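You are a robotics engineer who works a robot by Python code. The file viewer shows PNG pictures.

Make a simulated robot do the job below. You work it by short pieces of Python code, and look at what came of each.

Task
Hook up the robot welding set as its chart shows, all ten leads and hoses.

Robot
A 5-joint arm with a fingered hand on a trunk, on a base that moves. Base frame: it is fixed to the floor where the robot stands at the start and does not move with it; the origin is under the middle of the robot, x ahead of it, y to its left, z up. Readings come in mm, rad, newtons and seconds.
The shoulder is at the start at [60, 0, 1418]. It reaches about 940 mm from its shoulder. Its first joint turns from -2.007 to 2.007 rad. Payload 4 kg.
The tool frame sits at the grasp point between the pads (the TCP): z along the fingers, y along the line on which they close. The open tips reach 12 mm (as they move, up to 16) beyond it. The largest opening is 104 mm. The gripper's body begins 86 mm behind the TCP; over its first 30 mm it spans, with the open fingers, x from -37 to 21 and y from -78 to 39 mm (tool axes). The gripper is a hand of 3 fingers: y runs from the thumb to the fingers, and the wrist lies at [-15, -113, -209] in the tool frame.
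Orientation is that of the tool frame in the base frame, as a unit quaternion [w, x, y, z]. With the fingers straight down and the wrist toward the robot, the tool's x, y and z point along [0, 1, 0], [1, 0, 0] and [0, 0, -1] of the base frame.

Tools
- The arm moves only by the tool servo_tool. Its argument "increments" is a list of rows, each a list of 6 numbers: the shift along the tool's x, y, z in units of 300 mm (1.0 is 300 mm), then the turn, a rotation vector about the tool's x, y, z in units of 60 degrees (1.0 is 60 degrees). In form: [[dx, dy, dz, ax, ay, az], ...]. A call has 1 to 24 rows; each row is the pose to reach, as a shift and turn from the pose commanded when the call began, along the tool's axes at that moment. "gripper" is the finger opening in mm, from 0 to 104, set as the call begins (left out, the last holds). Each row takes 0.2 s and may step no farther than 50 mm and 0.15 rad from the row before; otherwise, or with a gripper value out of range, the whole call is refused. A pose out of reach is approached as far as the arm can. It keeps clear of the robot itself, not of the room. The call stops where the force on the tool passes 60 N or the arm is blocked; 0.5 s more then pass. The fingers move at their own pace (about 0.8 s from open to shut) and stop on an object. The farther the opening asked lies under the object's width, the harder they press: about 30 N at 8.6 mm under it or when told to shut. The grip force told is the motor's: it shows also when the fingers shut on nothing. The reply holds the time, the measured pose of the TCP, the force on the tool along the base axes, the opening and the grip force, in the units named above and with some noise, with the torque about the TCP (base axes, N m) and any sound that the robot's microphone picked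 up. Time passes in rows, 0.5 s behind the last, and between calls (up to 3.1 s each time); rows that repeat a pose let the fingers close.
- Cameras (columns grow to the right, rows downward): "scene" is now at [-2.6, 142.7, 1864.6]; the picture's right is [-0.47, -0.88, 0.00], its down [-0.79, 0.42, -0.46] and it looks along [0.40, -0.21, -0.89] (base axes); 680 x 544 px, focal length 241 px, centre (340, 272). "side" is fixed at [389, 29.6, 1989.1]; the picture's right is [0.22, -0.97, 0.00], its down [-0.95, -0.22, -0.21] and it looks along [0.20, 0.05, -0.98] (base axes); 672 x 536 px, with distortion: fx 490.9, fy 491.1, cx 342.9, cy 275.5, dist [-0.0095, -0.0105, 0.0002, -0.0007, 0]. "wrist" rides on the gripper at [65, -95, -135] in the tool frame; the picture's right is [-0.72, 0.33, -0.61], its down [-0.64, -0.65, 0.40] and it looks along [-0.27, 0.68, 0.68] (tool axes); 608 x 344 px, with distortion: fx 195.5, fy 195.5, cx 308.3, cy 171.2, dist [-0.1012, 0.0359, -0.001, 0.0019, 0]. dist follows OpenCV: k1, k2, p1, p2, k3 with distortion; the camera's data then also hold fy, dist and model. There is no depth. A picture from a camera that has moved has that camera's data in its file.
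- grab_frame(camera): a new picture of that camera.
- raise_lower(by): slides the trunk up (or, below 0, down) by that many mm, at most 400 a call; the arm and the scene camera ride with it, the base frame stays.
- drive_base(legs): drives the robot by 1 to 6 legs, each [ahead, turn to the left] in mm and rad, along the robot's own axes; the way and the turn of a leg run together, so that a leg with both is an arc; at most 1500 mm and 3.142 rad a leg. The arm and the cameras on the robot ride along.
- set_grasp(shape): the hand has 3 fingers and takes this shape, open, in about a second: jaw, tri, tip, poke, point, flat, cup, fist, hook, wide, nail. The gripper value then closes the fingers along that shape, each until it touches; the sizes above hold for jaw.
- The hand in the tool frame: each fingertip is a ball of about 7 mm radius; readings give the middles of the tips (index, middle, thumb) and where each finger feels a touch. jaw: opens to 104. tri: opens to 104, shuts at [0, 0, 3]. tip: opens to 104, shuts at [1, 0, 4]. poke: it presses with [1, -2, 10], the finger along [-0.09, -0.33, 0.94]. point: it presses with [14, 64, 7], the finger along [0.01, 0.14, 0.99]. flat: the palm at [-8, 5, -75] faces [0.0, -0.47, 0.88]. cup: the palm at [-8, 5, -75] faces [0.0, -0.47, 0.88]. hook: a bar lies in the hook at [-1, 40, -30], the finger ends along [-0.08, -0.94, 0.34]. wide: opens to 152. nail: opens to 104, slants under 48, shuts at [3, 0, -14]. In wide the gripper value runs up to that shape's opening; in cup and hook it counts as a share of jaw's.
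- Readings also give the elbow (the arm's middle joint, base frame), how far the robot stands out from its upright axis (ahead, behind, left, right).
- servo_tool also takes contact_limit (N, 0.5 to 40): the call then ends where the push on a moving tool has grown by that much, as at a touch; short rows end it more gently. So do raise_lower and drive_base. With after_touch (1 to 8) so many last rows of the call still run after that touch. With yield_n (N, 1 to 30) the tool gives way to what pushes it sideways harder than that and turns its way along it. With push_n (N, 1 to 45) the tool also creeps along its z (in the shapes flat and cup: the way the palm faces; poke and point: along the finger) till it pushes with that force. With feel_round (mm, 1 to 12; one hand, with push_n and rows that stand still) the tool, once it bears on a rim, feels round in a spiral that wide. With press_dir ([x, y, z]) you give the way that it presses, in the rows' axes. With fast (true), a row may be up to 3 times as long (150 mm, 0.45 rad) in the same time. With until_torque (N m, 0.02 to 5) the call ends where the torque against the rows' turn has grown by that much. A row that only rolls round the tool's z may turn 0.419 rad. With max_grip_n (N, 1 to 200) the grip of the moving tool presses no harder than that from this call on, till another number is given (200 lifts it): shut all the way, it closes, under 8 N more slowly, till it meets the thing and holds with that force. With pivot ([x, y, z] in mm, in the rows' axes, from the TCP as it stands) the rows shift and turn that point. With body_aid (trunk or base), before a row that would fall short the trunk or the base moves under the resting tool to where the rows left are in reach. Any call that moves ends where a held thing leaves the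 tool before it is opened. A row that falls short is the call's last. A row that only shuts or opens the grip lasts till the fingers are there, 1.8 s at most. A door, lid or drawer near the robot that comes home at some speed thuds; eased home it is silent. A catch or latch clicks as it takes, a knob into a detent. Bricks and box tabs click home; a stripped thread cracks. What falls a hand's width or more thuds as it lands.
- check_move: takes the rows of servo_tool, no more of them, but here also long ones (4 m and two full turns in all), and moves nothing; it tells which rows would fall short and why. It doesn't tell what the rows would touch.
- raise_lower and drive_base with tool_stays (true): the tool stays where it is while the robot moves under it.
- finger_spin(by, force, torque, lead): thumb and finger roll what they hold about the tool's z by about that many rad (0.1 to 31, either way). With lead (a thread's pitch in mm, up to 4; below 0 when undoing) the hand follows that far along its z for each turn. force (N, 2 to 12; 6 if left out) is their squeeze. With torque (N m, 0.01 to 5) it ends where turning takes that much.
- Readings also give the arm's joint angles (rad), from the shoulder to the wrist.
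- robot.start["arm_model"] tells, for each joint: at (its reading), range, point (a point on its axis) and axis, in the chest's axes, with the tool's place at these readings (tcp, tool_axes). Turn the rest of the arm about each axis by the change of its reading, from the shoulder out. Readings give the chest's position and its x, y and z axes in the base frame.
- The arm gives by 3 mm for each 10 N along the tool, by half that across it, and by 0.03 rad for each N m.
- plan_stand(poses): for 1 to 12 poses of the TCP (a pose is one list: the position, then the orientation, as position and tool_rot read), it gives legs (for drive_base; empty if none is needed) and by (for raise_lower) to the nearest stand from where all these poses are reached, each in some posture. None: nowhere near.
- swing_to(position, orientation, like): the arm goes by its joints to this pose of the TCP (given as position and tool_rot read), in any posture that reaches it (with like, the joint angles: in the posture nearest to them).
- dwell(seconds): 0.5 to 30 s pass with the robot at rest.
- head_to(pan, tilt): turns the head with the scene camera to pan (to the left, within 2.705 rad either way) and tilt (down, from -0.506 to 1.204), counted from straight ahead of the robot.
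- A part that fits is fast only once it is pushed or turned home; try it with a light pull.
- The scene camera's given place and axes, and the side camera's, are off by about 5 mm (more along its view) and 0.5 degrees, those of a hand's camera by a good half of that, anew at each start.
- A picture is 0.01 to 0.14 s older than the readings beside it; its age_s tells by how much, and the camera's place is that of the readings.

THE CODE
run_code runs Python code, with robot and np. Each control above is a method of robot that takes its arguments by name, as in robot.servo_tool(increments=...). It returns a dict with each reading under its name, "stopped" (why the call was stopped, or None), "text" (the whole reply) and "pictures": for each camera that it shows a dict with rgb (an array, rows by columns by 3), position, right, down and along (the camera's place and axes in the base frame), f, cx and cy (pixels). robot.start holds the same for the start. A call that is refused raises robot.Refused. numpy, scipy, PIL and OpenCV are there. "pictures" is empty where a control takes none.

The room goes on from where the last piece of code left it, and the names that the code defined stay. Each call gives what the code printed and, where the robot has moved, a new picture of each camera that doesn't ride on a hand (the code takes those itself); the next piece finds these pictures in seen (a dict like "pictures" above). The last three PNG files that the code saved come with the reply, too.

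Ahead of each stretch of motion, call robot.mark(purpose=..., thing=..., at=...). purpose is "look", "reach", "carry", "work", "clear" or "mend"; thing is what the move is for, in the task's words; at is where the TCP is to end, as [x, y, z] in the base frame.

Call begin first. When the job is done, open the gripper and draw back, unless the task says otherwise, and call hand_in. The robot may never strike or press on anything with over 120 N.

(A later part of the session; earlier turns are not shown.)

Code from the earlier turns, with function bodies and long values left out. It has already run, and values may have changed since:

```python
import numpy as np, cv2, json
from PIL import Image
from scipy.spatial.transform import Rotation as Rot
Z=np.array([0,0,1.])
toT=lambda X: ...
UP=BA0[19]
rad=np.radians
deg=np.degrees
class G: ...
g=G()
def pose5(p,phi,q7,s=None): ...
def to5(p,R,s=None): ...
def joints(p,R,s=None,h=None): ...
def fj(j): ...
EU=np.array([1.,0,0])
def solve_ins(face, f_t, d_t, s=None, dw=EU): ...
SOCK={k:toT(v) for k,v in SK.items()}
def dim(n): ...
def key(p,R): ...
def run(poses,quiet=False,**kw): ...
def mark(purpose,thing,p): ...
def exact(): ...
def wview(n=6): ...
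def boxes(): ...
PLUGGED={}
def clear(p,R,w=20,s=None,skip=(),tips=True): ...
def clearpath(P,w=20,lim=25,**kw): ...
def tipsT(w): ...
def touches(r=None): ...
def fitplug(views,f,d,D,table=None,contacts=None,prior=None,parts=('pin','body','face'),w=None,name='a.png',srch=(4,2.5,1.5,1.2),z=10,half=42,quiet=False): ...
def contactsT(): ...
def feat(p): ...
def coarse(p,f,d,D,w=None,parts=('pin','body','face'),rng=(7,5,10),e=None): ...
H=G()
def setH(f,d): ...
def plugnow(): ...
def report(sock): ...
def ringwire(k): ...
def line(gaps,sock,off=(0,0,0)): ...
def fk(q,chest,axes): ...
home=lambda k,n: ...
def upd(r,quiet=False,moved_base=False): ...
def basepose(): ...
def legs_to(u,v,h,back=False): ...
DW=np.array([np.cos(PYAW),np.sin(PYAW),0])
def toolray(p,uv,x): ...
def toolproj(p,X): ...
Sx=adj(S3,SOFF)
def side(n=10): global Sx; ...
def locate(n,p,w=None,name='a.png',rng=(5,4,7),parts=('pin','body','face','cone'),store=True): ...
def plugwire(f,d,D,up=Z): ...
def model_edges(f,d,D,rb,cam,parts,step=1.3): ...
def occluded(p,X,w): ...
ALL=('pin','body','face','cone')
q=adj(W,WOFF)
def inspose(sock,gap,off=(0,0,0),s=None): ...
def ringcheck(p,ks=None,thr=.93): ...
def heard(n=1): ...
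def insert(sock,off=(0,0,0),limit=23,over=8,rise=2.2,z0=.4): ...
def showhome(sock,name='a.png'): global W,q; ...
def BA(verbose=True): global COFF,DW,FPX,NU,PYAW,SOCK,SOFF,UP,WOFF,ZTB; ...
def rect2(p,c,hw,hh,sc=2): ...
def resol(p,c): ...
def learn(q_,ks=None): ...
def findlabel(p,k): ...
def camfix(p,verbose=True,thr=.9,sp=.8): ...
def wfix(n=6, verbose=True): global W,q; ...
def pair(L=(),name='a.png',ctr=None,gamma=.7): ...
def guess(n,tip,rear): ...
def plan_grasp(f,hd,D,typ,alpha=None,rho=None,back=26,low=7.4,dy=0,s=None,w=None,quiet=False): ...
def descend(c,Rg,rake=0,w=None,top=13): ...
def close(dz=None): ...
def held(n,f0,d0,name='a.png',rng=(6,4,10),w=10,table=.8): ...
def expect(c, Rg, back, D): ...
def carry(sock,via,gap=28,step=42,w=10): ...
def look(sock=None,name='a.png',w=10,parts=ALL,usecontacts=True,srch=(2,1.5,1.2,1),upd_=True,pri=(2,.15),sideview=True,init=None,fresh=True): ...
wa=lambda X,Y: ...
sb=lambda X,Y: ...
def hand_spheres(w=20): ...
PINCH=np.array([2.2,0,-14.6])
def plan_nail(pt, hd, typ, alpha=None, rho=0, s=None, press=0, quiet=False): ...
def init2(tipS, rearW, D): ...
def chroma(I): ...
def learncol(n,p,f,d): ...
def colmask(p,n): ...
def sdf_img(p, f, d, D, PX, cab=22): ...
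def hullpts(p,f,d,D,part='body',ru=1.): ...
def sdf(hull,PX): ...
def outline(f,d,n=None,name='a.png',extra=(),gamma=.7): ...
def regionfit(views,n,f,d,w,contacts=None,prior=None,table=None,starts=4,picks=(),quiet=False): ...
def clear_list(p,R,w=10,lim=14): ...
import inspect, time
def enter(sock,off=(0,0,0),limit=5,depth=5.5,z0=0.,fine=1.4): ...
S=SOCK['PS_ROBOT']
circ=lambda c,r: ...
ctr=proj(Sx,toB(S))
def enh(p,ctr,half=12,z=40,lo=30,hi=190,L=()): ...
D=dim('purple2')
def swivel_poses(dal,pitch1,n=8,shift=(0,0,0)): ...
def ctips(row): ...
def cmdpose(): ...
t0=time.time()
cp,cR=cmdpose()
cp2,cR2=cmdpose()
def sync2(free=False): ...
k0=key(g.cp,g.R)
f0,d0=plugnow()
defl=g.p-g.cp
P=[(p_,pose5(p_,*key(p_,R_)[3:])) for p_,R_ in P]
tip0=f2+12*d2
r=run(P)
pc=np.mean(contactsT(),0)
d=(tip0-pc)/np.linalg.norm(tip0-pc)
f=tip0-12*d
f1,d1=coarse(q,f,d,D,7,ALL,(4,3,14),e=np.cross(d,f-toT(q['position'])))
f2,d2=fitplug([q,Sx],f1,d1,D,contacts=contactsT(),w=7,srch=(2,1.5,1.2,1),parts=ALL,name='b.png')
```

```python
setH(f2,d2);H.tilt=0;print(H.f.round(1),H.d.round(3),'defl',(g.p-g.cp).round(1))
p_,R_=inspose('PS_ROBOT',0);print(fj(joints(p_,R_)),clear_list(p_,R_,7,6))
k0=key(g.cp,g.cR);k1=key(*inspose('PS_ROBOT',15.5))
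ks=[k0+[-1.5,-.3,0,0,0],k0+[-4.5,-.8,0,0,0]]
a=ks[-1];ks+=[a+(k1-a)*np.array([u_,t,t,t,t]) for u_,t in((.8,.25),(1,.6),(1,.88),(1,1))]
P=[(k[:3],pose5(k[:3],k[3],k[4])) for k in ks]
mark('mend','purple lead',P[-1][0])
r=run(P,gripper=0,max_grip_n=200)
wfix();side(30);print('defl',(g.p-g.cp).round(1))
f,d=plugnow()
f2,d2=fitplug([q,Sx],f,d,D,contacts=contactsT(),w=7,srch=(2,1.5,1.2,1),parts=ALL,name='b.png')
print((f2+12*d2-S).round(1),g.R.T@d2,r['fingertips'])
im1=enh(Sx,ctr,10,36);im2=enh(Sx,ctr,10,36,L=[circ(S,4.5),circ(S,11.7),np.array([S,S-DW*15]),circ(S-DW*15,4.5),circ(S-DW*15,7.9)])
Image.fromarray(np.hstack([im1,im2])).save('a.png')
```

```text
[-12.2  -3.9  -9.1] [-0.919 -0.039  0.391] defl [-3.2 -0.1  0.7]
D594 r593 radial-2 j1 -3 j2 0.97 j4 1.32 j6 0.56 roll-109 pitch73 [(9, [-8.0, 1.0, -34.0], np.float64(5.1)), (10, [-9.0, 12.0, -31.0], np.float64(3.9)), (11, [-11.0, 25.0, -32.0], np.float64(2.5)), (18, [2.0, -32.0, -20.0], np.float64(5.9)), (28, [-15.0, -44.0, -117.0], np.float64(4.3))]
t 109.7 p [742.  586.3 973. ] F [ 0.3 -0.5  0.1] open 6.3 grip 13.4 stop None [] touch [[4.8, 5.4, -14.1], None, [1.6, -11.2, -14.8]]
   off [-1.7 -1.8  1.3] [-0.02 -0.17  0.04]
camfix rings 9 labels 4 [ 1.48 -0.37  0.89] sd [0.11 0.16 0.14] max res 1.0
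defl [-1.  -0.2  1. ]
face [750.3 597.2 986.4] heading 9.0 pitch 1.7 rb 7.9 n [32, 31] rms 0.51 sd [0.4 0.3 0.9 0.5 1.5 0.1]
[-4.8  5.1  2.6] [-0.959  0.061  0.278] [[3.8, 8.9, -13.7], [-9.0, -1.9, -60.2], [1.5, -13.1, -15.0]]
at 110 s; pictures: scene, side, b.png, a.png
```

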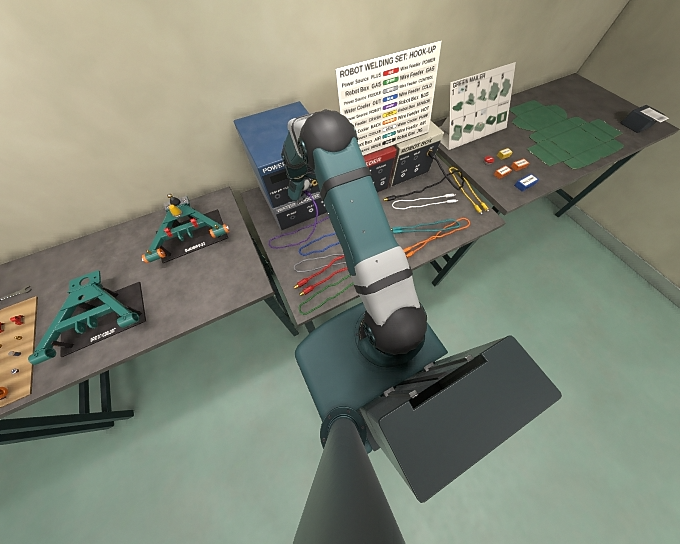

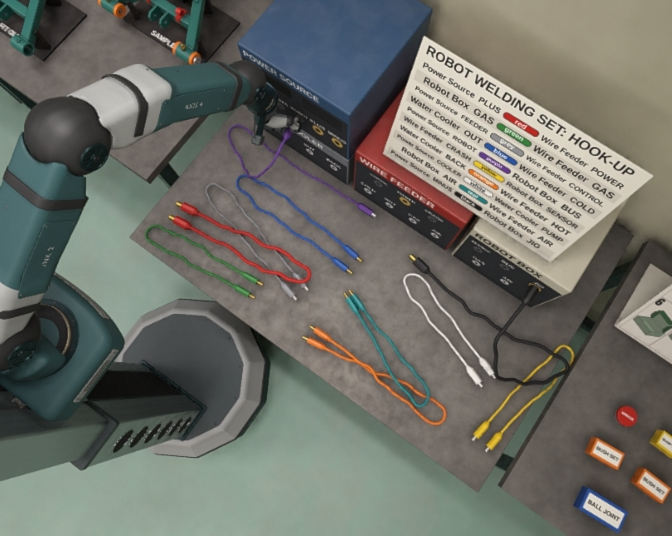

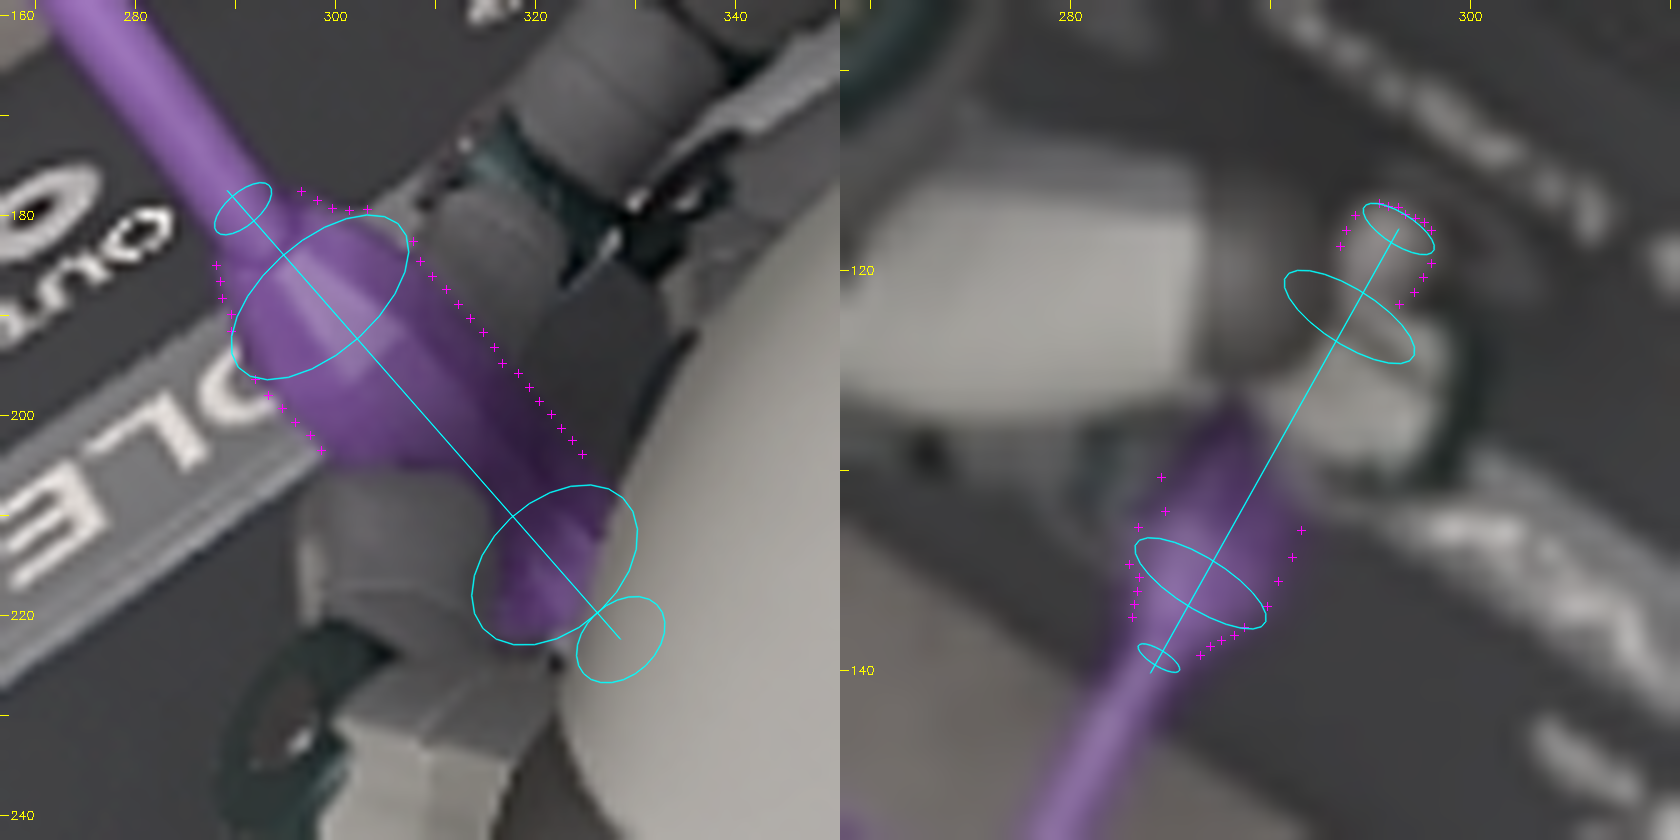

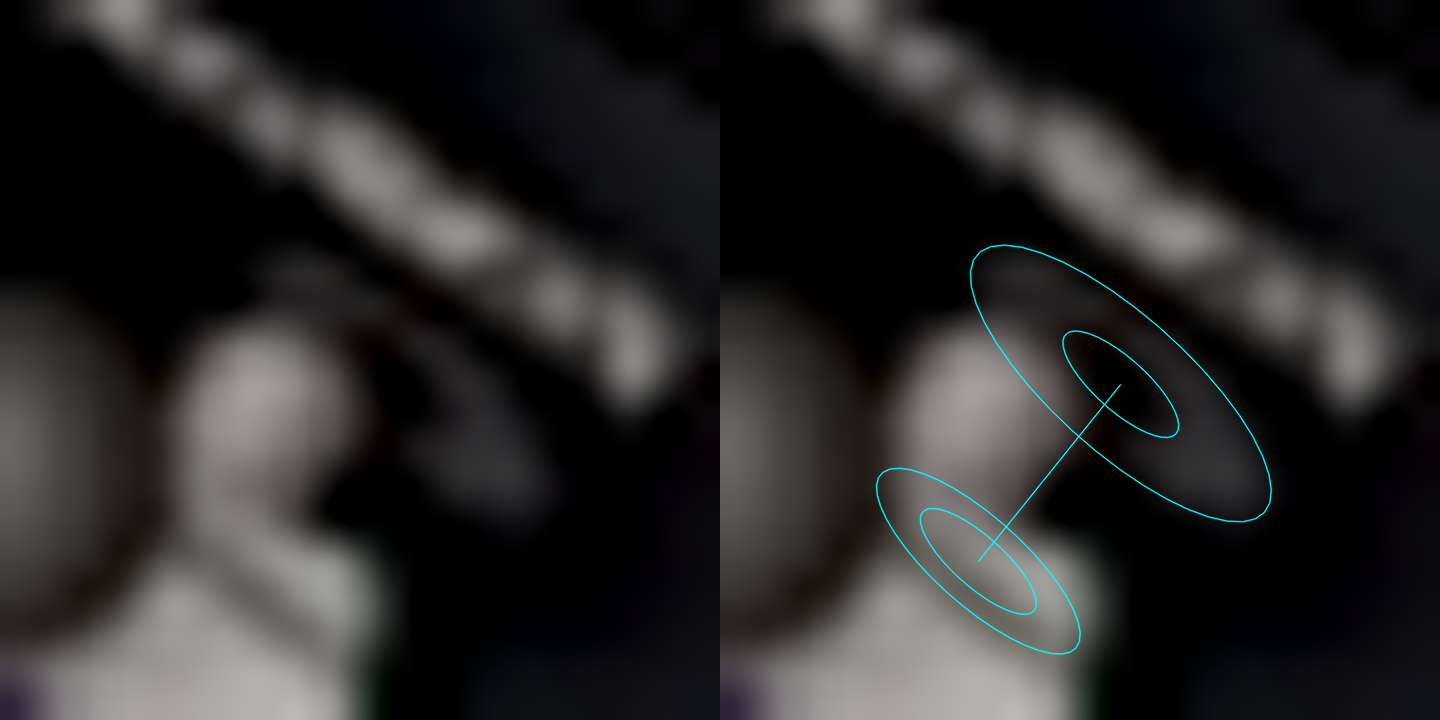

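```python
setH(f2,d2);H.tilt=1;print(H.f.round(1),H.d.round(3))
print(sync2(True),g.off.round(1))
for gp in (12,6,0):
    p_,R_=inspose('PS_ROBOT',gp);print(fj(joints(p_,R_)),[(a,c) for a,b,c in clear_list(p_,R_,7,5)])
k0=key(g.cp,g.cR);k1=key(*inspose('PS_ROBOT',15))
P=[(k[:3],pose5(k[:3],k[3],k[4])) for k in [k0+(k1-k0)*t for t in(.25,.6,.88,1)]]
mark('mend','purple lead',P[-1][0])
r=run(P)
wfix();side(30);print('defl',(g.p-g.cp).round(1))
f,d=plugnow()
f2,d2=fitplug([q,Sx],f,d,D,contacts=contactsT(),w=7,srch=(2,1.5,1.2,1),parts=ALL,name='b.png')
print((f2+12*d2-S).round(1),g.R.T@d2,r['fingertips'])
im1=enh(Sx,ctr,10,36);im2=enh(Sx,ctr,10,36,L=[circ(S,4.5),circ(S,11.7),np.array([S,S-DW*15]),circ(S-DW*15,4.5),circ(S-DW*15,7.9)])
Image.fromarray(np.hstack([im1,im2])).save('a.png')
```

```text
[-13.4  -2.1 -12.1] [-0.959  0.061  0.278]
[0. 0. 0.] [0.9 2.2 0.9]
D590 r589 radial-2 j1 -3 j2 0.95 j4 1.35 j6 0.57 roll-100 pitch74 []
D596 r595 radial-2 j1 -3 j2 0.97 j4 1.31 j6 0.58 roll-100 pitch74 [(11, np.float64(3.4)), (28, np.float64(4.3))]
D602 r601 radial-2 j1 -3 j2 0.98 j4 1.28 j6 0.60 roll-100 pitch74 [(9, np.float64(2.6)), (10, np.float64(0.4)), (11, np.float64(-2.6)), (12, np.float64(0.1)), (13, np.float64(1.8)), (14, np.float64(3.5)), (28, np.float64(-1.7)), (29, np.float64(3.9))]
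t 111.0 p [742.9 584.6 968.7] F [ 0.4 -0.8 -0.3] open 6.3 grip 13.6 stop None [] touch [[4.0, 4.8, -13.8], None, [2.8, -11.4, -15.5]]
   off [ 0.  -1.9 -1.4] [-0.06 -0.11  0.06]
camfix rings 6 labels 6 [ 1.59 -0.61 -0.37] sd [0.15 0.19 0.14] max res 0.9
defl [ 0.2 -0.4 -0.6]
face [752.3 593.5 982.6] heading 0.6 pitch 0.3 rb 8.0 n [32, 33] rms 0.48 sd [0.4 0.3 0.7 0.5 1.5 0.1]
[-2.7 -0.3 -1.4] [-0.956  0.074  0.284] [[3.8, 8.9, -13.7], [-9.0, -1.9, -60.2], [1.5, -13.1, -15.0]]
at 111 s; pictures: scene, side, b.png, a.png
```

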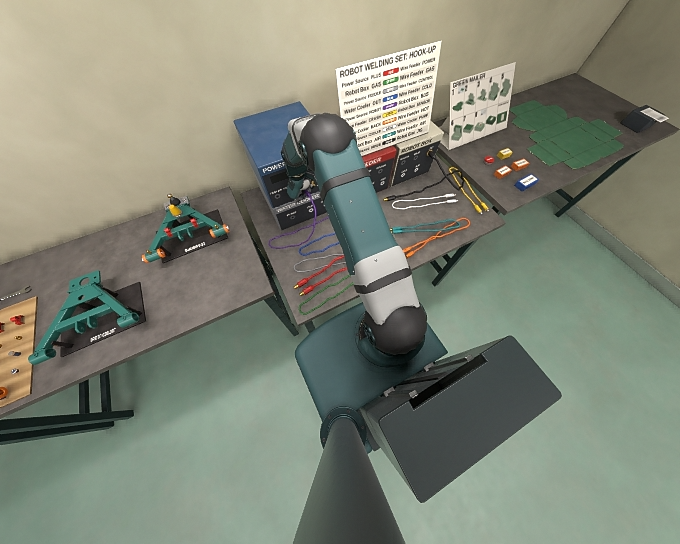

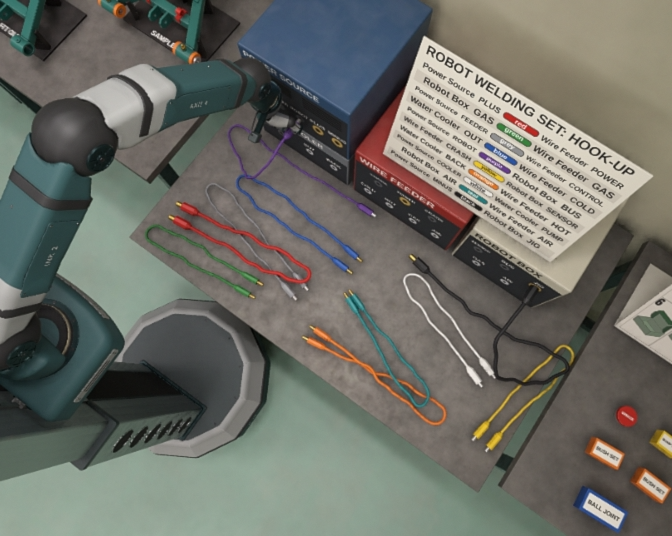

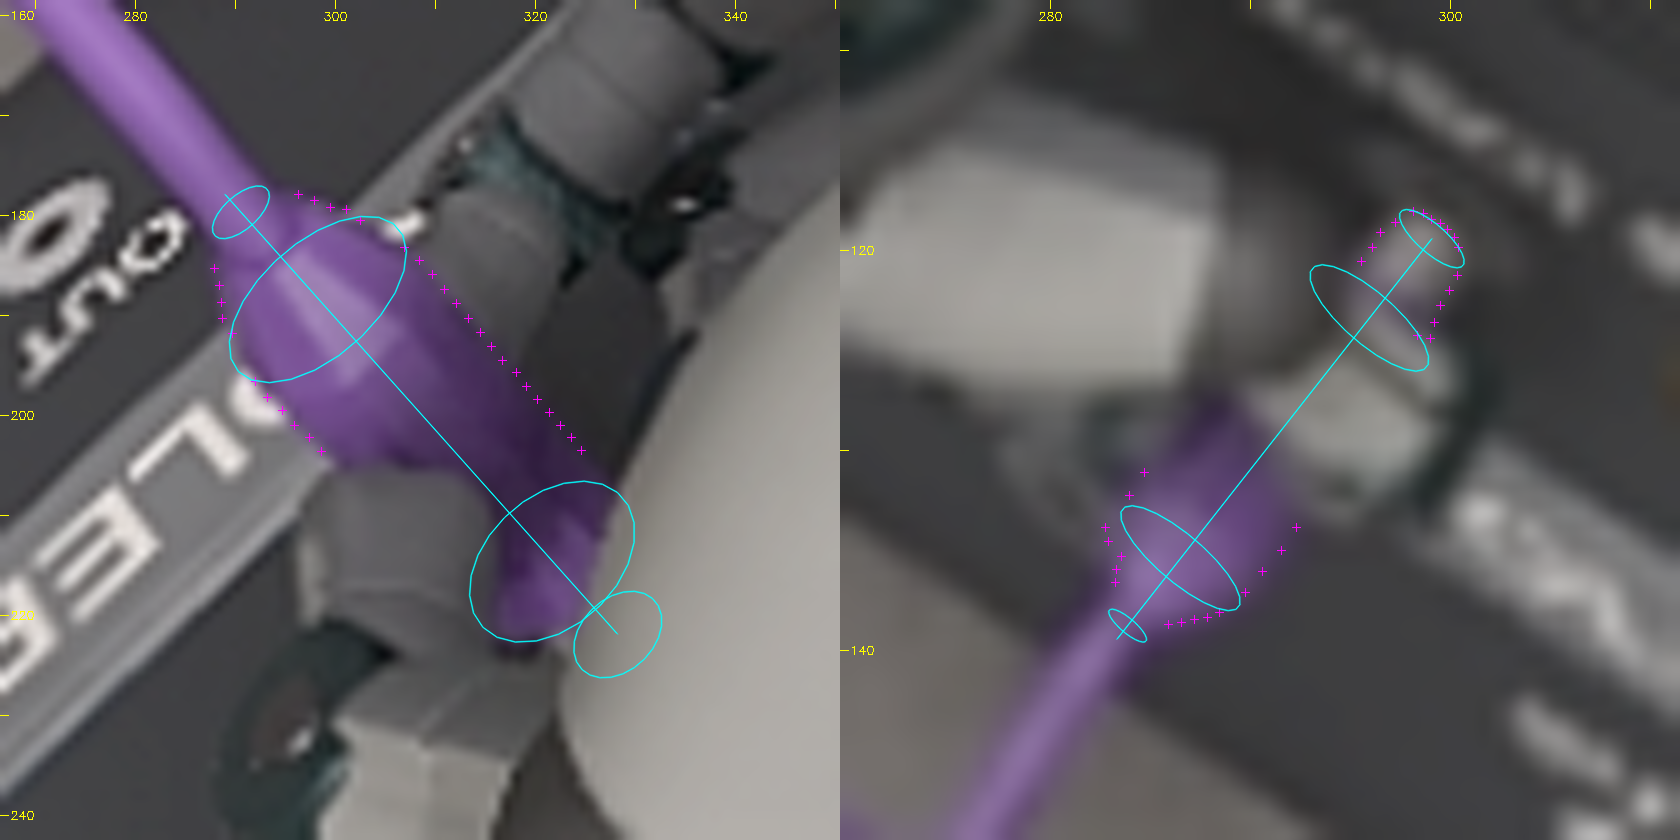

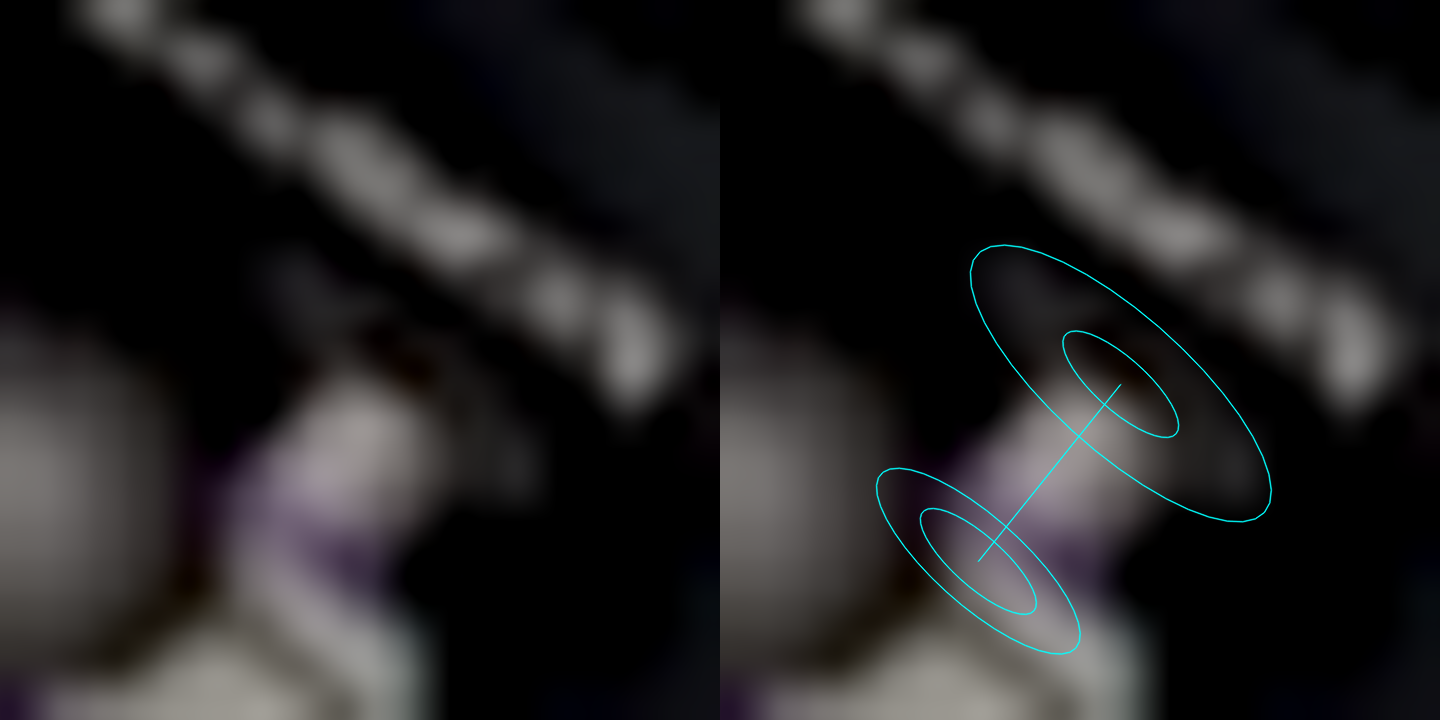

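```python
setH(f2,d2)
def push(corr,dist,step=1.4,limit=7,lead=2,rise=0,**kw):
    # straight push along the socket's axis from the commanded pose, the correction taken up in the first rows
    k0=key(g.cp,g.cR);f,d=plugnow();n=int(np.ceil(dist/step));P=[];corr=np.array(corr,float)
    for i in range(1,n+1):
        x=dist*i/n;face=g.cp+g.cR@H.f+DW*x+corr*min(1,i/lead)+Z*rise*i/n
        P.append(solve_ins(face,H.f,H.d,None,g.cR@H.d))
    mark('work',H.n.rstrip('12')+' lead',P[-1][0])
    return run(P,contact_limit=limit,**kw)
r=push((0,.2,1.3),11,lead=1)
print(heard());wfix();side(30);report('PS_ROBOT')
f,d=plugnow();outline(f,d,name='b.png')
im1=enh(Sx,ctr,10,36);im2=enh(Sx,ctr,10,36,L=[circ(S,4.5),circ(S,11.7),np.array([S,S-DW*15]),circ(S-DW*15,4.5),circ(S-DW*15,7.9)])
Image.fromarray(np.hstack([im1,im2])).save('a.png')
```

```text
t 113.1 p [752.2 585.4 971.2] F [-5.2  1.1 -0.7] open 6.8 grip 29.3 stop None [] touch [[4.2, 5.1, -15.4], None, [4.3, -10.5, -14.5]]
   off [-1.7 -1.3 -0.2] [-0.03 -0.13  0.14]
[]
camfix rings 6 labels 6 [ 1.25 -1.75  0.66] sd [0.15 0.19 0.14] max res 0.9
tip-socket [ 6.2  1.1 -0.1] face gap 5.7 yaw 0.5 pitch 0.4
at 113 s; pictures: scene, side, b.png, a.png
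```

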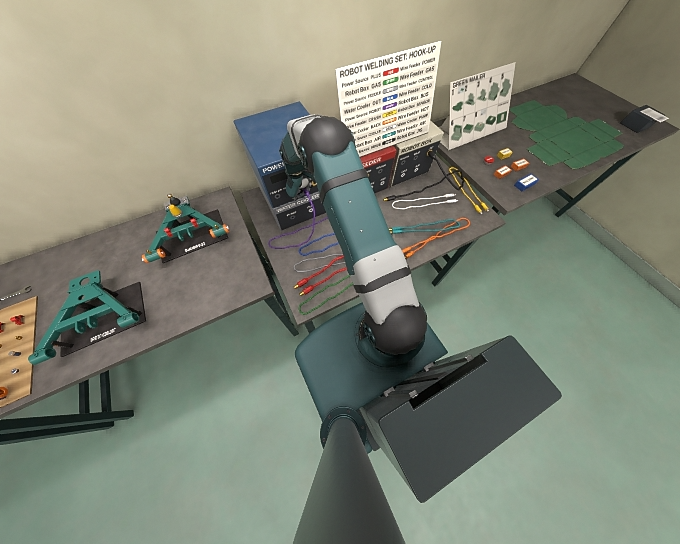

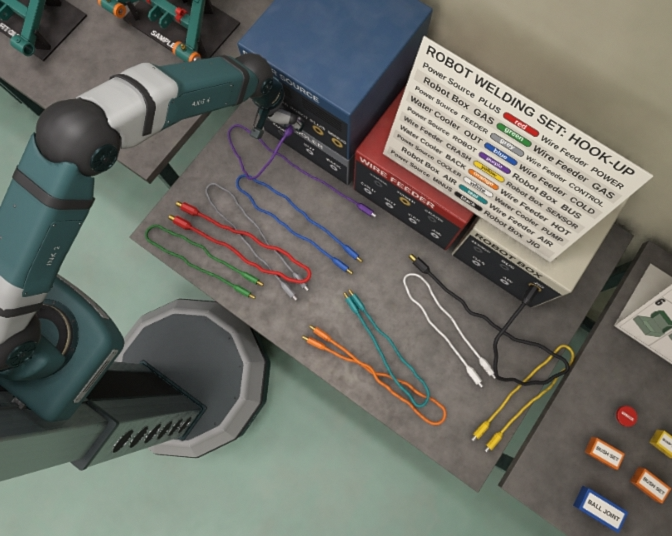

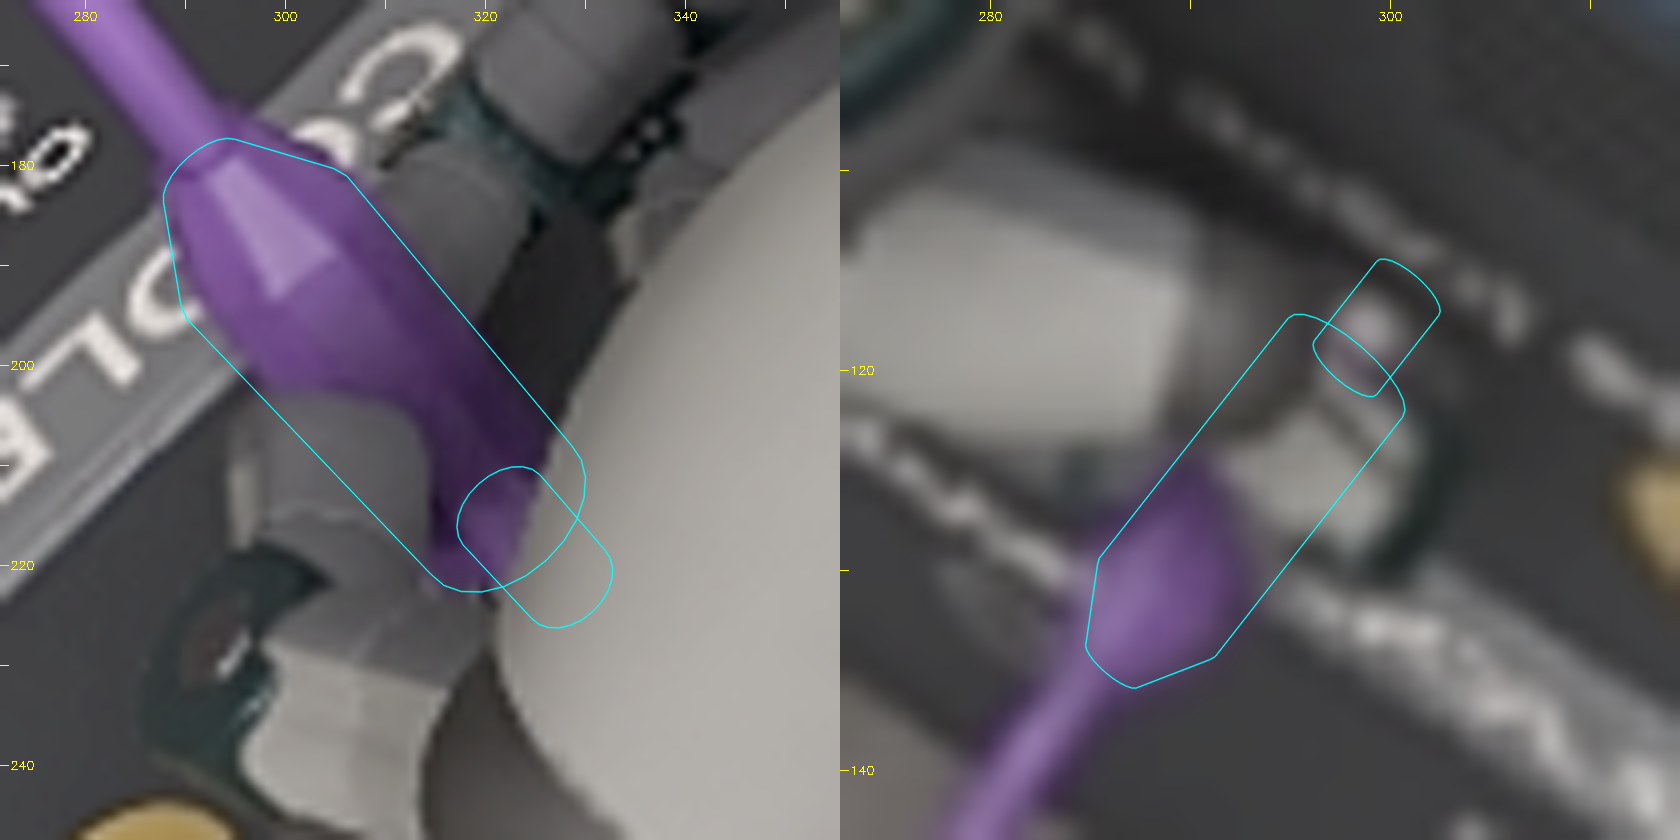

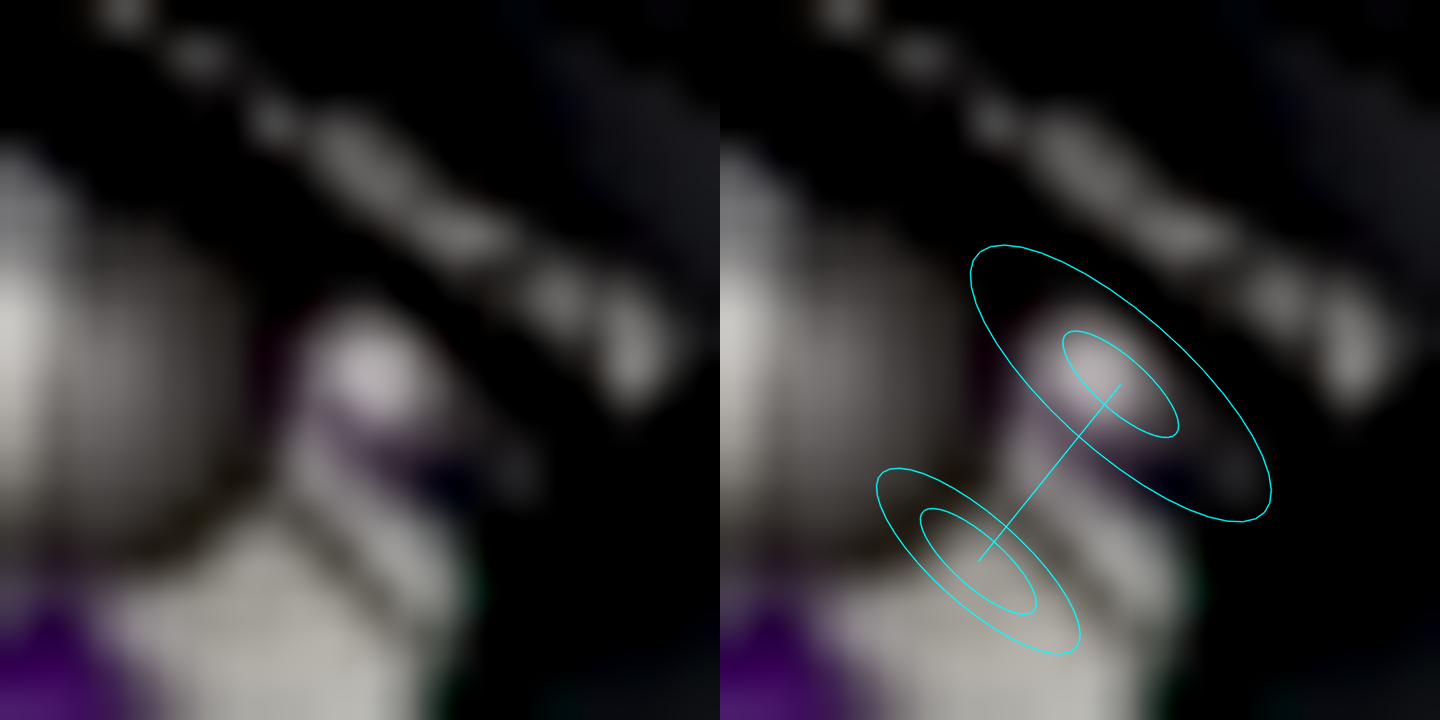

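```python
def home_push(dist,lean=0,step=2.5,limit=17,rise=0.5,corr=(0,0,0)):
    n=int(np.ceil(dist/step));P=[];d0=g.cR@H.d;face0=g.cp+g.cR@H.f
    pc=np.mean([t for t in touches() if t is not None],0);pc=H.f+((pc-H.f)@H.d)*H.d
    ax=np.cross(H.d,[0,0,1.]);ax/=np.linalg.norm(ax)
    for i in range(1,n+1):
        a=i/n;Rr=Rot.from_rotvec(ax*rad(lean)*min(1,a*1.6)).as_matrix();d_t=Rr@H.d;f_t=pc+Rr@(H.f-pc)
        P.append(solve_ins(face0+DW*dist*a+Z*rise*a+np.array(corr)*min(1,2*a),f_t,d_t,None,d0))
    H.f,H.d=f_t,d_t
    mark('work',H.n.rstrip('12')+' lead',P[-1][0])
    r=run(P,contact_limit=limit);print(heard(),r['wrist_torque'],r['fingertips']);return r
r=home_push(13,lean=5,corr=(0,-.5,0))
wfix();side(30);report('PS_ROBOT');showhome('PS_ROBOT')
```

```text
t 114.5 p [758.4 584.5 970.5] F [-20.2   0.6  -2.6] open 7.3 grip 29.7 stop None ['heard: snap'] touch [[3.3, 5.1, -14.5], [-18.2, 25.5, -27.7], [4.9, -10.8, -16.3]]
   off [-9.7 -2.  -2.2] [-0.06  0.38  0.13]
['heard: snap'] [-0.1, -0.09, 0.23] [[3.7, 8.7, -14.9], [-9.1, -2.2, -58.5], [5.2, -12.1, -16.6]]
camfix rings 9 labels 3 [ 2.56 -0.22  0.82] sd [0.1  0.15 0.15] max res 1.1
tip-socket [12.9  0.1 -0.9] face gap -0.9 yaw 0.5 pitch -0.1
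at 115 s; pictures: scene, side, a.png
```

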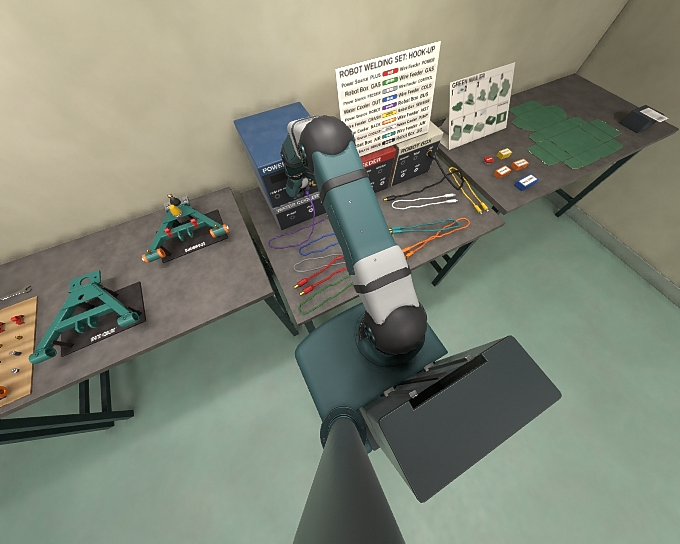

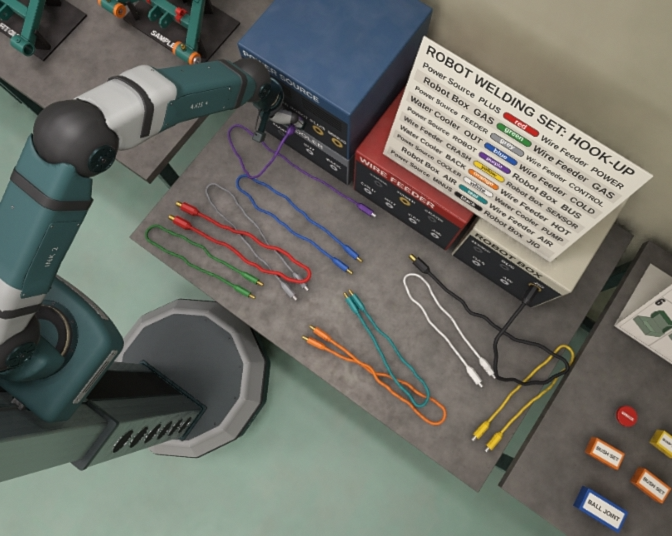

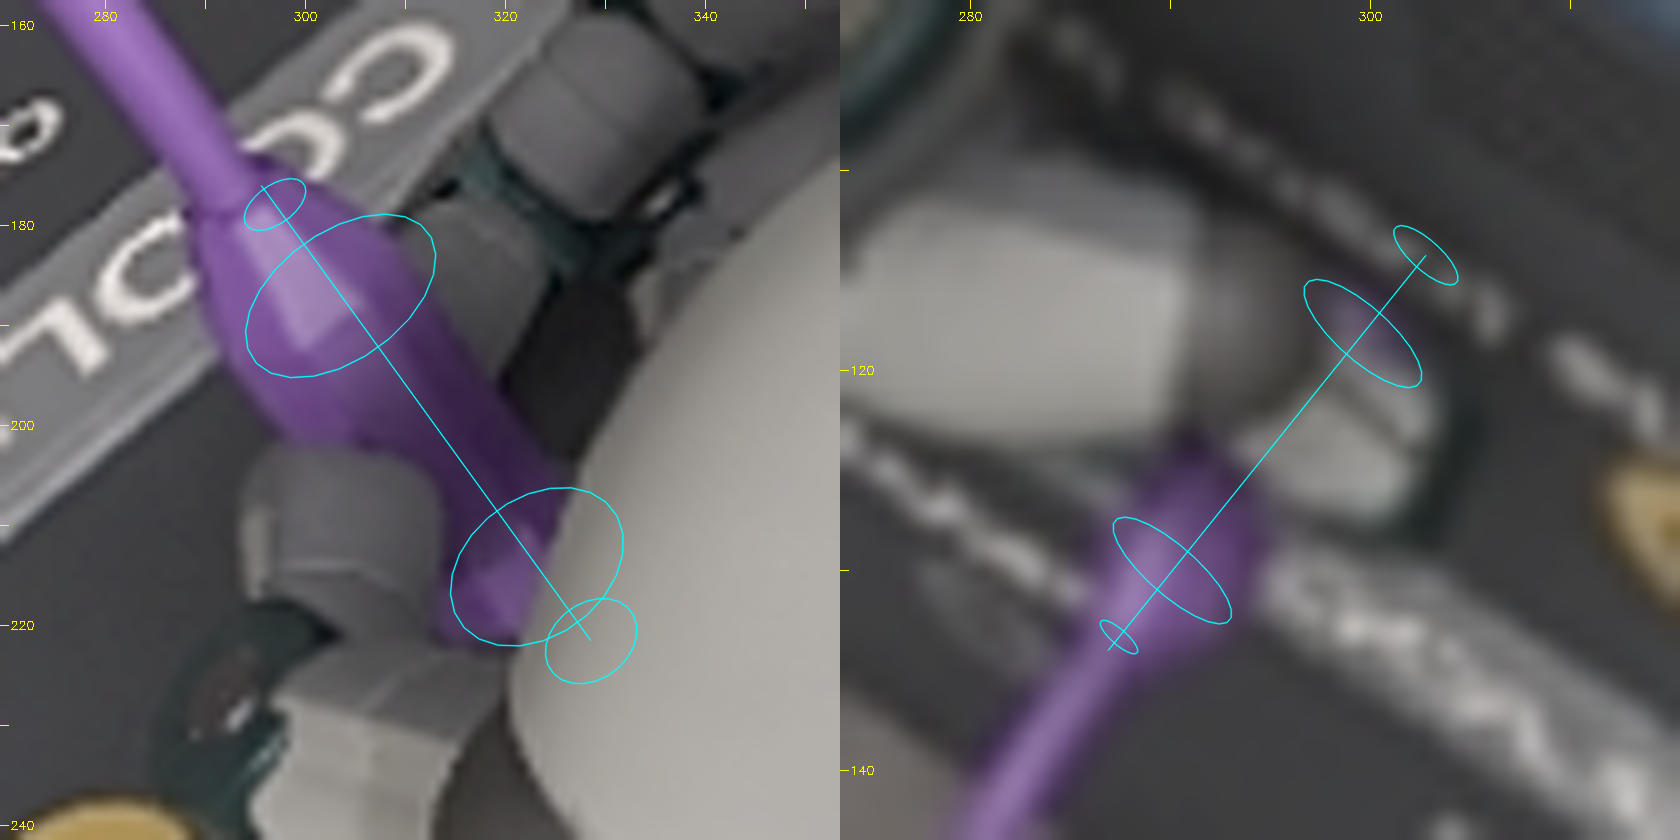

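```python
PLUGGED['PS_ROBOT']='purple2'
TO={'red':('PS_PLUS','WF_POWER'),'green':('RB_GAS','WF_GAS'),'grey':('PS_FEEDER','WF_CONTROL'),'blue':('WC_OUT','WF_COLD'),'purple':('PS_ROBOT','RB_BUS'),'yellow':('WF_CRASH','RB_SENSOR'),'orange':('WC_BACK','WF_HOT'),'white':('PS_COOLER','WC_PUMP'),'teal':('RB_AIR','WF_AIR'),'black':('PS_MINUS','RB_JIG')}
WHO={k:c for c,v in TO.items() for k in v}
def inhand(typ,al,back):
    a=rad(al);d=np.array([typ*np.cos(a),0,np.sin(a)]);return PINCH+[0,-2,0]+back*d,d
def ins5(sock,typ,al,back,s,gap=0):
    f_t,d_t=inhand(typ,al,back);return solve_ins(SOCK[sock]-DW*gap,f_t,d_t,np.array(s,float),DW)
def cl2(p,R,s,socks,w=8):
    S_=hand_spheres(w);C=p+S_[:,:3]@R.T;r=S_[:,3];j=joints(p,R,s)
    fa=np.array([j['w']*(1-t)+j['elb']*t for t in(.2,.4,.6,.8,1)]);C=np.vstack([C,fa]);r=np.r_[r,[48,52,55,58,65]]
    box=min((np.linalg.norm(np.maximum(0,np.maximum(lo-C,C-hi)),axis=1)-r).min() for lo,hi in boxes().values())
    out={}
    for k in socks:
        D_=dim(WHO[k]);q_=np.c_[np.clip(C[:,0],UP-40,UP),np.tile(SOCK[k][1:],(len(C),1))];hard=(np.linalg.norm(C-q_,axis=1)-r-D_['r']).min()
        cab=SOCK[k]+np.array([[-x,0,-((x-46)/90)**2*35] for x in(50,65,80,95,110,125)]);soft=(np.linalg.norm(C[:,None]-cab,axis=2)-r[:,None]-D_['cr']).min()
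        out[k]=(int(round(hard)),int(round(soft)))
    return box,out,j
for sock,obs in (('WC_OUT',['PS_ROBOT']),('WC_PUMP',['PS_ROBOT']),('WC_BACK',['PS_ROBOT','PS_MINUS']),('RB_AIR',['RB_JIG','RB_BUS']),('RB_GAS',['RB_BUS'])):
    print(sock)
    for typ in(-1,1):
        for dv in(-350,0,350):
            s=np.array([150,SOCK[sock][1]+dv,1240.]);ln=[]
            for al in(15,25,35,45,55):
                try:
                    b,o,j=cl2(*ins5(sock,typ,al,25,s),s,obs);ln.append('%d: %d %s D%d'%(al,b,list(o.values()),j['D']))
                except Exception as e:ln.append('%d: -'%al)
            print('  ',typ,dv,' | '.join(ln))
```

```text
WC_OUT
   -1 -350 15: 1 [(-37, -28)] D683 | 25: 11 [(-15, -22)] D649 | 35: 15 [(9, -11)] D619 | 45: 17 [(31, -1)] D596 | 55: 17 [(50, 8)] D580
   -1 0 15: 1 [(-28, -20)] D587 | 25: 11 [(-14, -20)] D558 | 35: 15 [(6, -21)] D533 | 45: 17 [(27, -23)] D514 | 55: 17 [(47, -24)] D501
   -1 350 15: 1 [(-11, -5)] D657 | 25: 11 [(8, 4)] D626 | 35: 15 [(31, 11)] D600 | 45: 17 [(55, 22)] D582 | 55: 10 [(76, 28)] D572
   1 -350 15: -19 [(24, 19)] D634 | 25: -1 [(44, 27)] D607 | 35: 17 [(64, 32)] D588 | 45: 17 [(75, 39)] D575 | 55: 9 [(85, 49)] D571
   1 0 15: -19 [(10, 1)] D557 | 25: -1 [(16, -2)] D532 | 35: 17 [(21, -5)] D513 | 45: 17 [(32, -8)] D500 | 55: 17 [(50, 1)] D492
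   1 350 15: -19 [(-1, -15)] D655 | 25: -1 [(6, -25)] D623 | 35: 17 [(9, -22)] D598 | 45: 17 [(20, -10)] D581 | 55: 17 [(39, 13)] D573
WC_PUMP
   -1 -350 15: 1 [(40, 26)] D682 | 25: 12 [(32, 9)] D649 | 35: 15 [(34, 15)] D619 | 45: 17 [(44, 5)] D596 | 55: 17 [(57, -5)] D580
   -1 0 15: 1 [(59, 43)] D587 | 25: 12 [(63, 34)] D558 | 35: 15 [(70, 31)] D533 | 45: 17 [(81, 33)] D514 | 55: 17 [(92, 38)] D501
   -1 350 15: 1 [(77, 60)] D657 | 25: 12 [(91, 61)] D626 | 35: 15 [(98, 63)] D600 | 45: 17 [(106, 66)] D582 | 55: 10 [(115, 69)] D572
   1 -350 15: -19 [(5, -8)] D633 | 25: -1 [(7, -17)] D607 | 35: 17 [(-12, -25)] D588 | 45: 17 [(11, -15)] D575 | 55: 9 [(50, 8)] D571
   1 0 15: -19 [(20, 13)] D557 | 25: -1 [(36, 16)] D532 | 35: 17 [(35, 19)] D513 | 45: 17 [(32, 23)] D499 | 55: 17 [(37, 20)] D492
   1 350 15: -19 [(34, 30)] D654 | 25: -1 [(56, 43)] D623 | 35: 17 [(75, 56)] D598 | 45: 17 [(88, 68)] D581 | 55: 17 [(101, 78)] D573
WC_BACK
   -1 -350 15: 1 [(34, 40), (-21, -13)] D683 | 25: 11 [(48, 51), (-18, -24)] D649 | 35: 15 [(63, 62), (0, -27)] D619 | 45: 17 [(79, 71), (22, -25)] D596 | 55: 17 [(95, 78), (42, -16)] D580
   -1 0 15: 1 [(18, 23), (-4, 1)] D587 | 25: 11 [(22, 23), (3, 2)] D558 | 35: 15 [(34, 22), (17, 1)] D534 | 45: 17 [(49, 23), (34, 0)] D514 | 55: 17 [(65, 24), (52, -1)] D501
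   -1 350 15: 1 [(-2, 3), (13, 6)] D658 | 25: 11 [(-3, -11), (29, 6)] D626 | 35: 15 [(14, -23), (50, 12)] D600 | 45: 17 [(38, -29), (71, 21)] D582 | 55: 10 [(64, -11), (79, 27)] D573
   1 -350 15: -19 [(92, 93), (2, -9)] D634 | 25: -1 [(104, 100), (17, -2)] D607 | 35: 17 [(111, 105), (36, 4)] D588 | 45: 17 [(121, 109), (63, 13)] D576 | 55: 9 [(127, 113), (75, 28)] D571
   1 0 15: -19 [(74, 74), (-7, -24)] D557 | 25: -1 [(81, 70), (3, -26)] D533 | 35: 17 [(88, 67), (3, -26)] D513 | 45: 17 [(99, 63), (12, -25)] D500 | 55: 17 [(104, 63), (31, -8)] D492
   1 350 15: -19 [(53, 54), (-9, -28)] D655 | 25: -1 [(44, 38), (16, -17)] D623 | 35: 17 [(34, 23), (28, -5)] D599 | 45: 17 [(29, 11), (40, 9)] D581 | 55: 17 [(37, 15), (57, 28)] D573
RB_AIR
   -1 -350 15: 0 [(12, 19), (-27, -17)] D684 | 25: 11 [(10, 14), (-17, -17)] D651 | 35: 14 [(11, 12), (-4, -14)] D622 | 45: 16 [(16, 7), (10, -8)] D599 | 55: 16 [(23, -2), (24, -1)] D583
   -1 0 15: 0 [(20, 27), (-30, -19)] D589 | 25: 11 [(21, 26), (-20, -23)] D560 | 35: 14 [(23, 27), (-7, -21)] D536 | 45: 16 [(27, 27), (4, -21)] D517 | 55: 16 [(32, 28), (17, -26)] D504
   -1 350 15: 0 [(28, 34), (-21, -13)] D659 | 25: 11 [(34, 39), (-14, -15)] D628 | 35: 14 [(40, 45), (-1, -11)] D603 | 45: 12 [(45, 50), (11, -6)] D585 | 55: 5 [(48, 55), (19, -1)] D575
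   1 -350 15: -16 [(-20, -20), (12, 19)] D636 | 25: -2 [(-5, -23), (19, 24)] D610 | 35: 16 [(5, -30), (27, 31)] D590 | 45: 12 [(14, -31), (34, 37)] D578 | 55: 4 [(20, -25), (39, 35)] D574
   1 0 15: -14 [(-14, -13), (3, 11)] D560 | 25: 0 [(-2, -10), (5, 10)] D535 | 35: 16 [(12, -7), (9, 12)] D516 | 45: 16 [(25, -2), (15, 8)] D503 | 55: 16 [(34, 4), (21, 4)] D495
   1 350 15: -14 [(-13, -10), (-4, 5)] D657 | 25: 0 [(1, -3), (-4, -1)] D625 | 35: 16 [(13, 4), (1, -11)] D601 | 45: 16 [(26, 10), (10, -22)] D584 | 55: 16 [(38, 16), (19, -29)] D576
RB_GAS
   -1 -350 15: 0 [(14, 21)] D684 | 25: 11 [(12, 16)] D651 | 35: 15 [(13, 14)] D621 | 45: 16 [(18, 9)] D599 | 55: 16 [(26, 0)] D583
   -1 0 15: 0 [(22, 28)] D589 | 25: 11 [(23, 27)] D560 | 35: 15 [(26, 28)] D536 | 45: 16 [(30, 29)] D517 | 55: 16 [(34, 30)] D504
   -1 350 15: 0 [(30, 36)] D659 | 25: 11 [(36, 41)] D628 | 35: 15 [(42, 46)] D603 | 45: 12 [(47, 52)] D585 | 55: 5 [(51, 57)] D575
   1 -350 15: -16 [(-17, -18)] D636 | 25: -1 [(-2, -22)] D610 | 35: 17 [(7, -28)] D590 | 45: 12 [(17, -30)] D578 | 55: 4 [(23, -24)] D574
   1 0 15: -14 [(-12, -11)] D559 | 25: 0 [(0, -9)] D535 | 35: 17 [(14, -5)] D516 | 45: 17 [(28, 0)] D502 | 55: 17 [(36, 5)] D495
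   1 350 15: -14 [(-10, -8)] D656 | 25: 0 [(3, -2)] D625 | 35: 17 [(16, 6)] D601 | 45: 17 [(28, 11)] D584 | 55: 17 [(41, 18)] D576
at 115 s; pictures: none, as the robot has not moved
```

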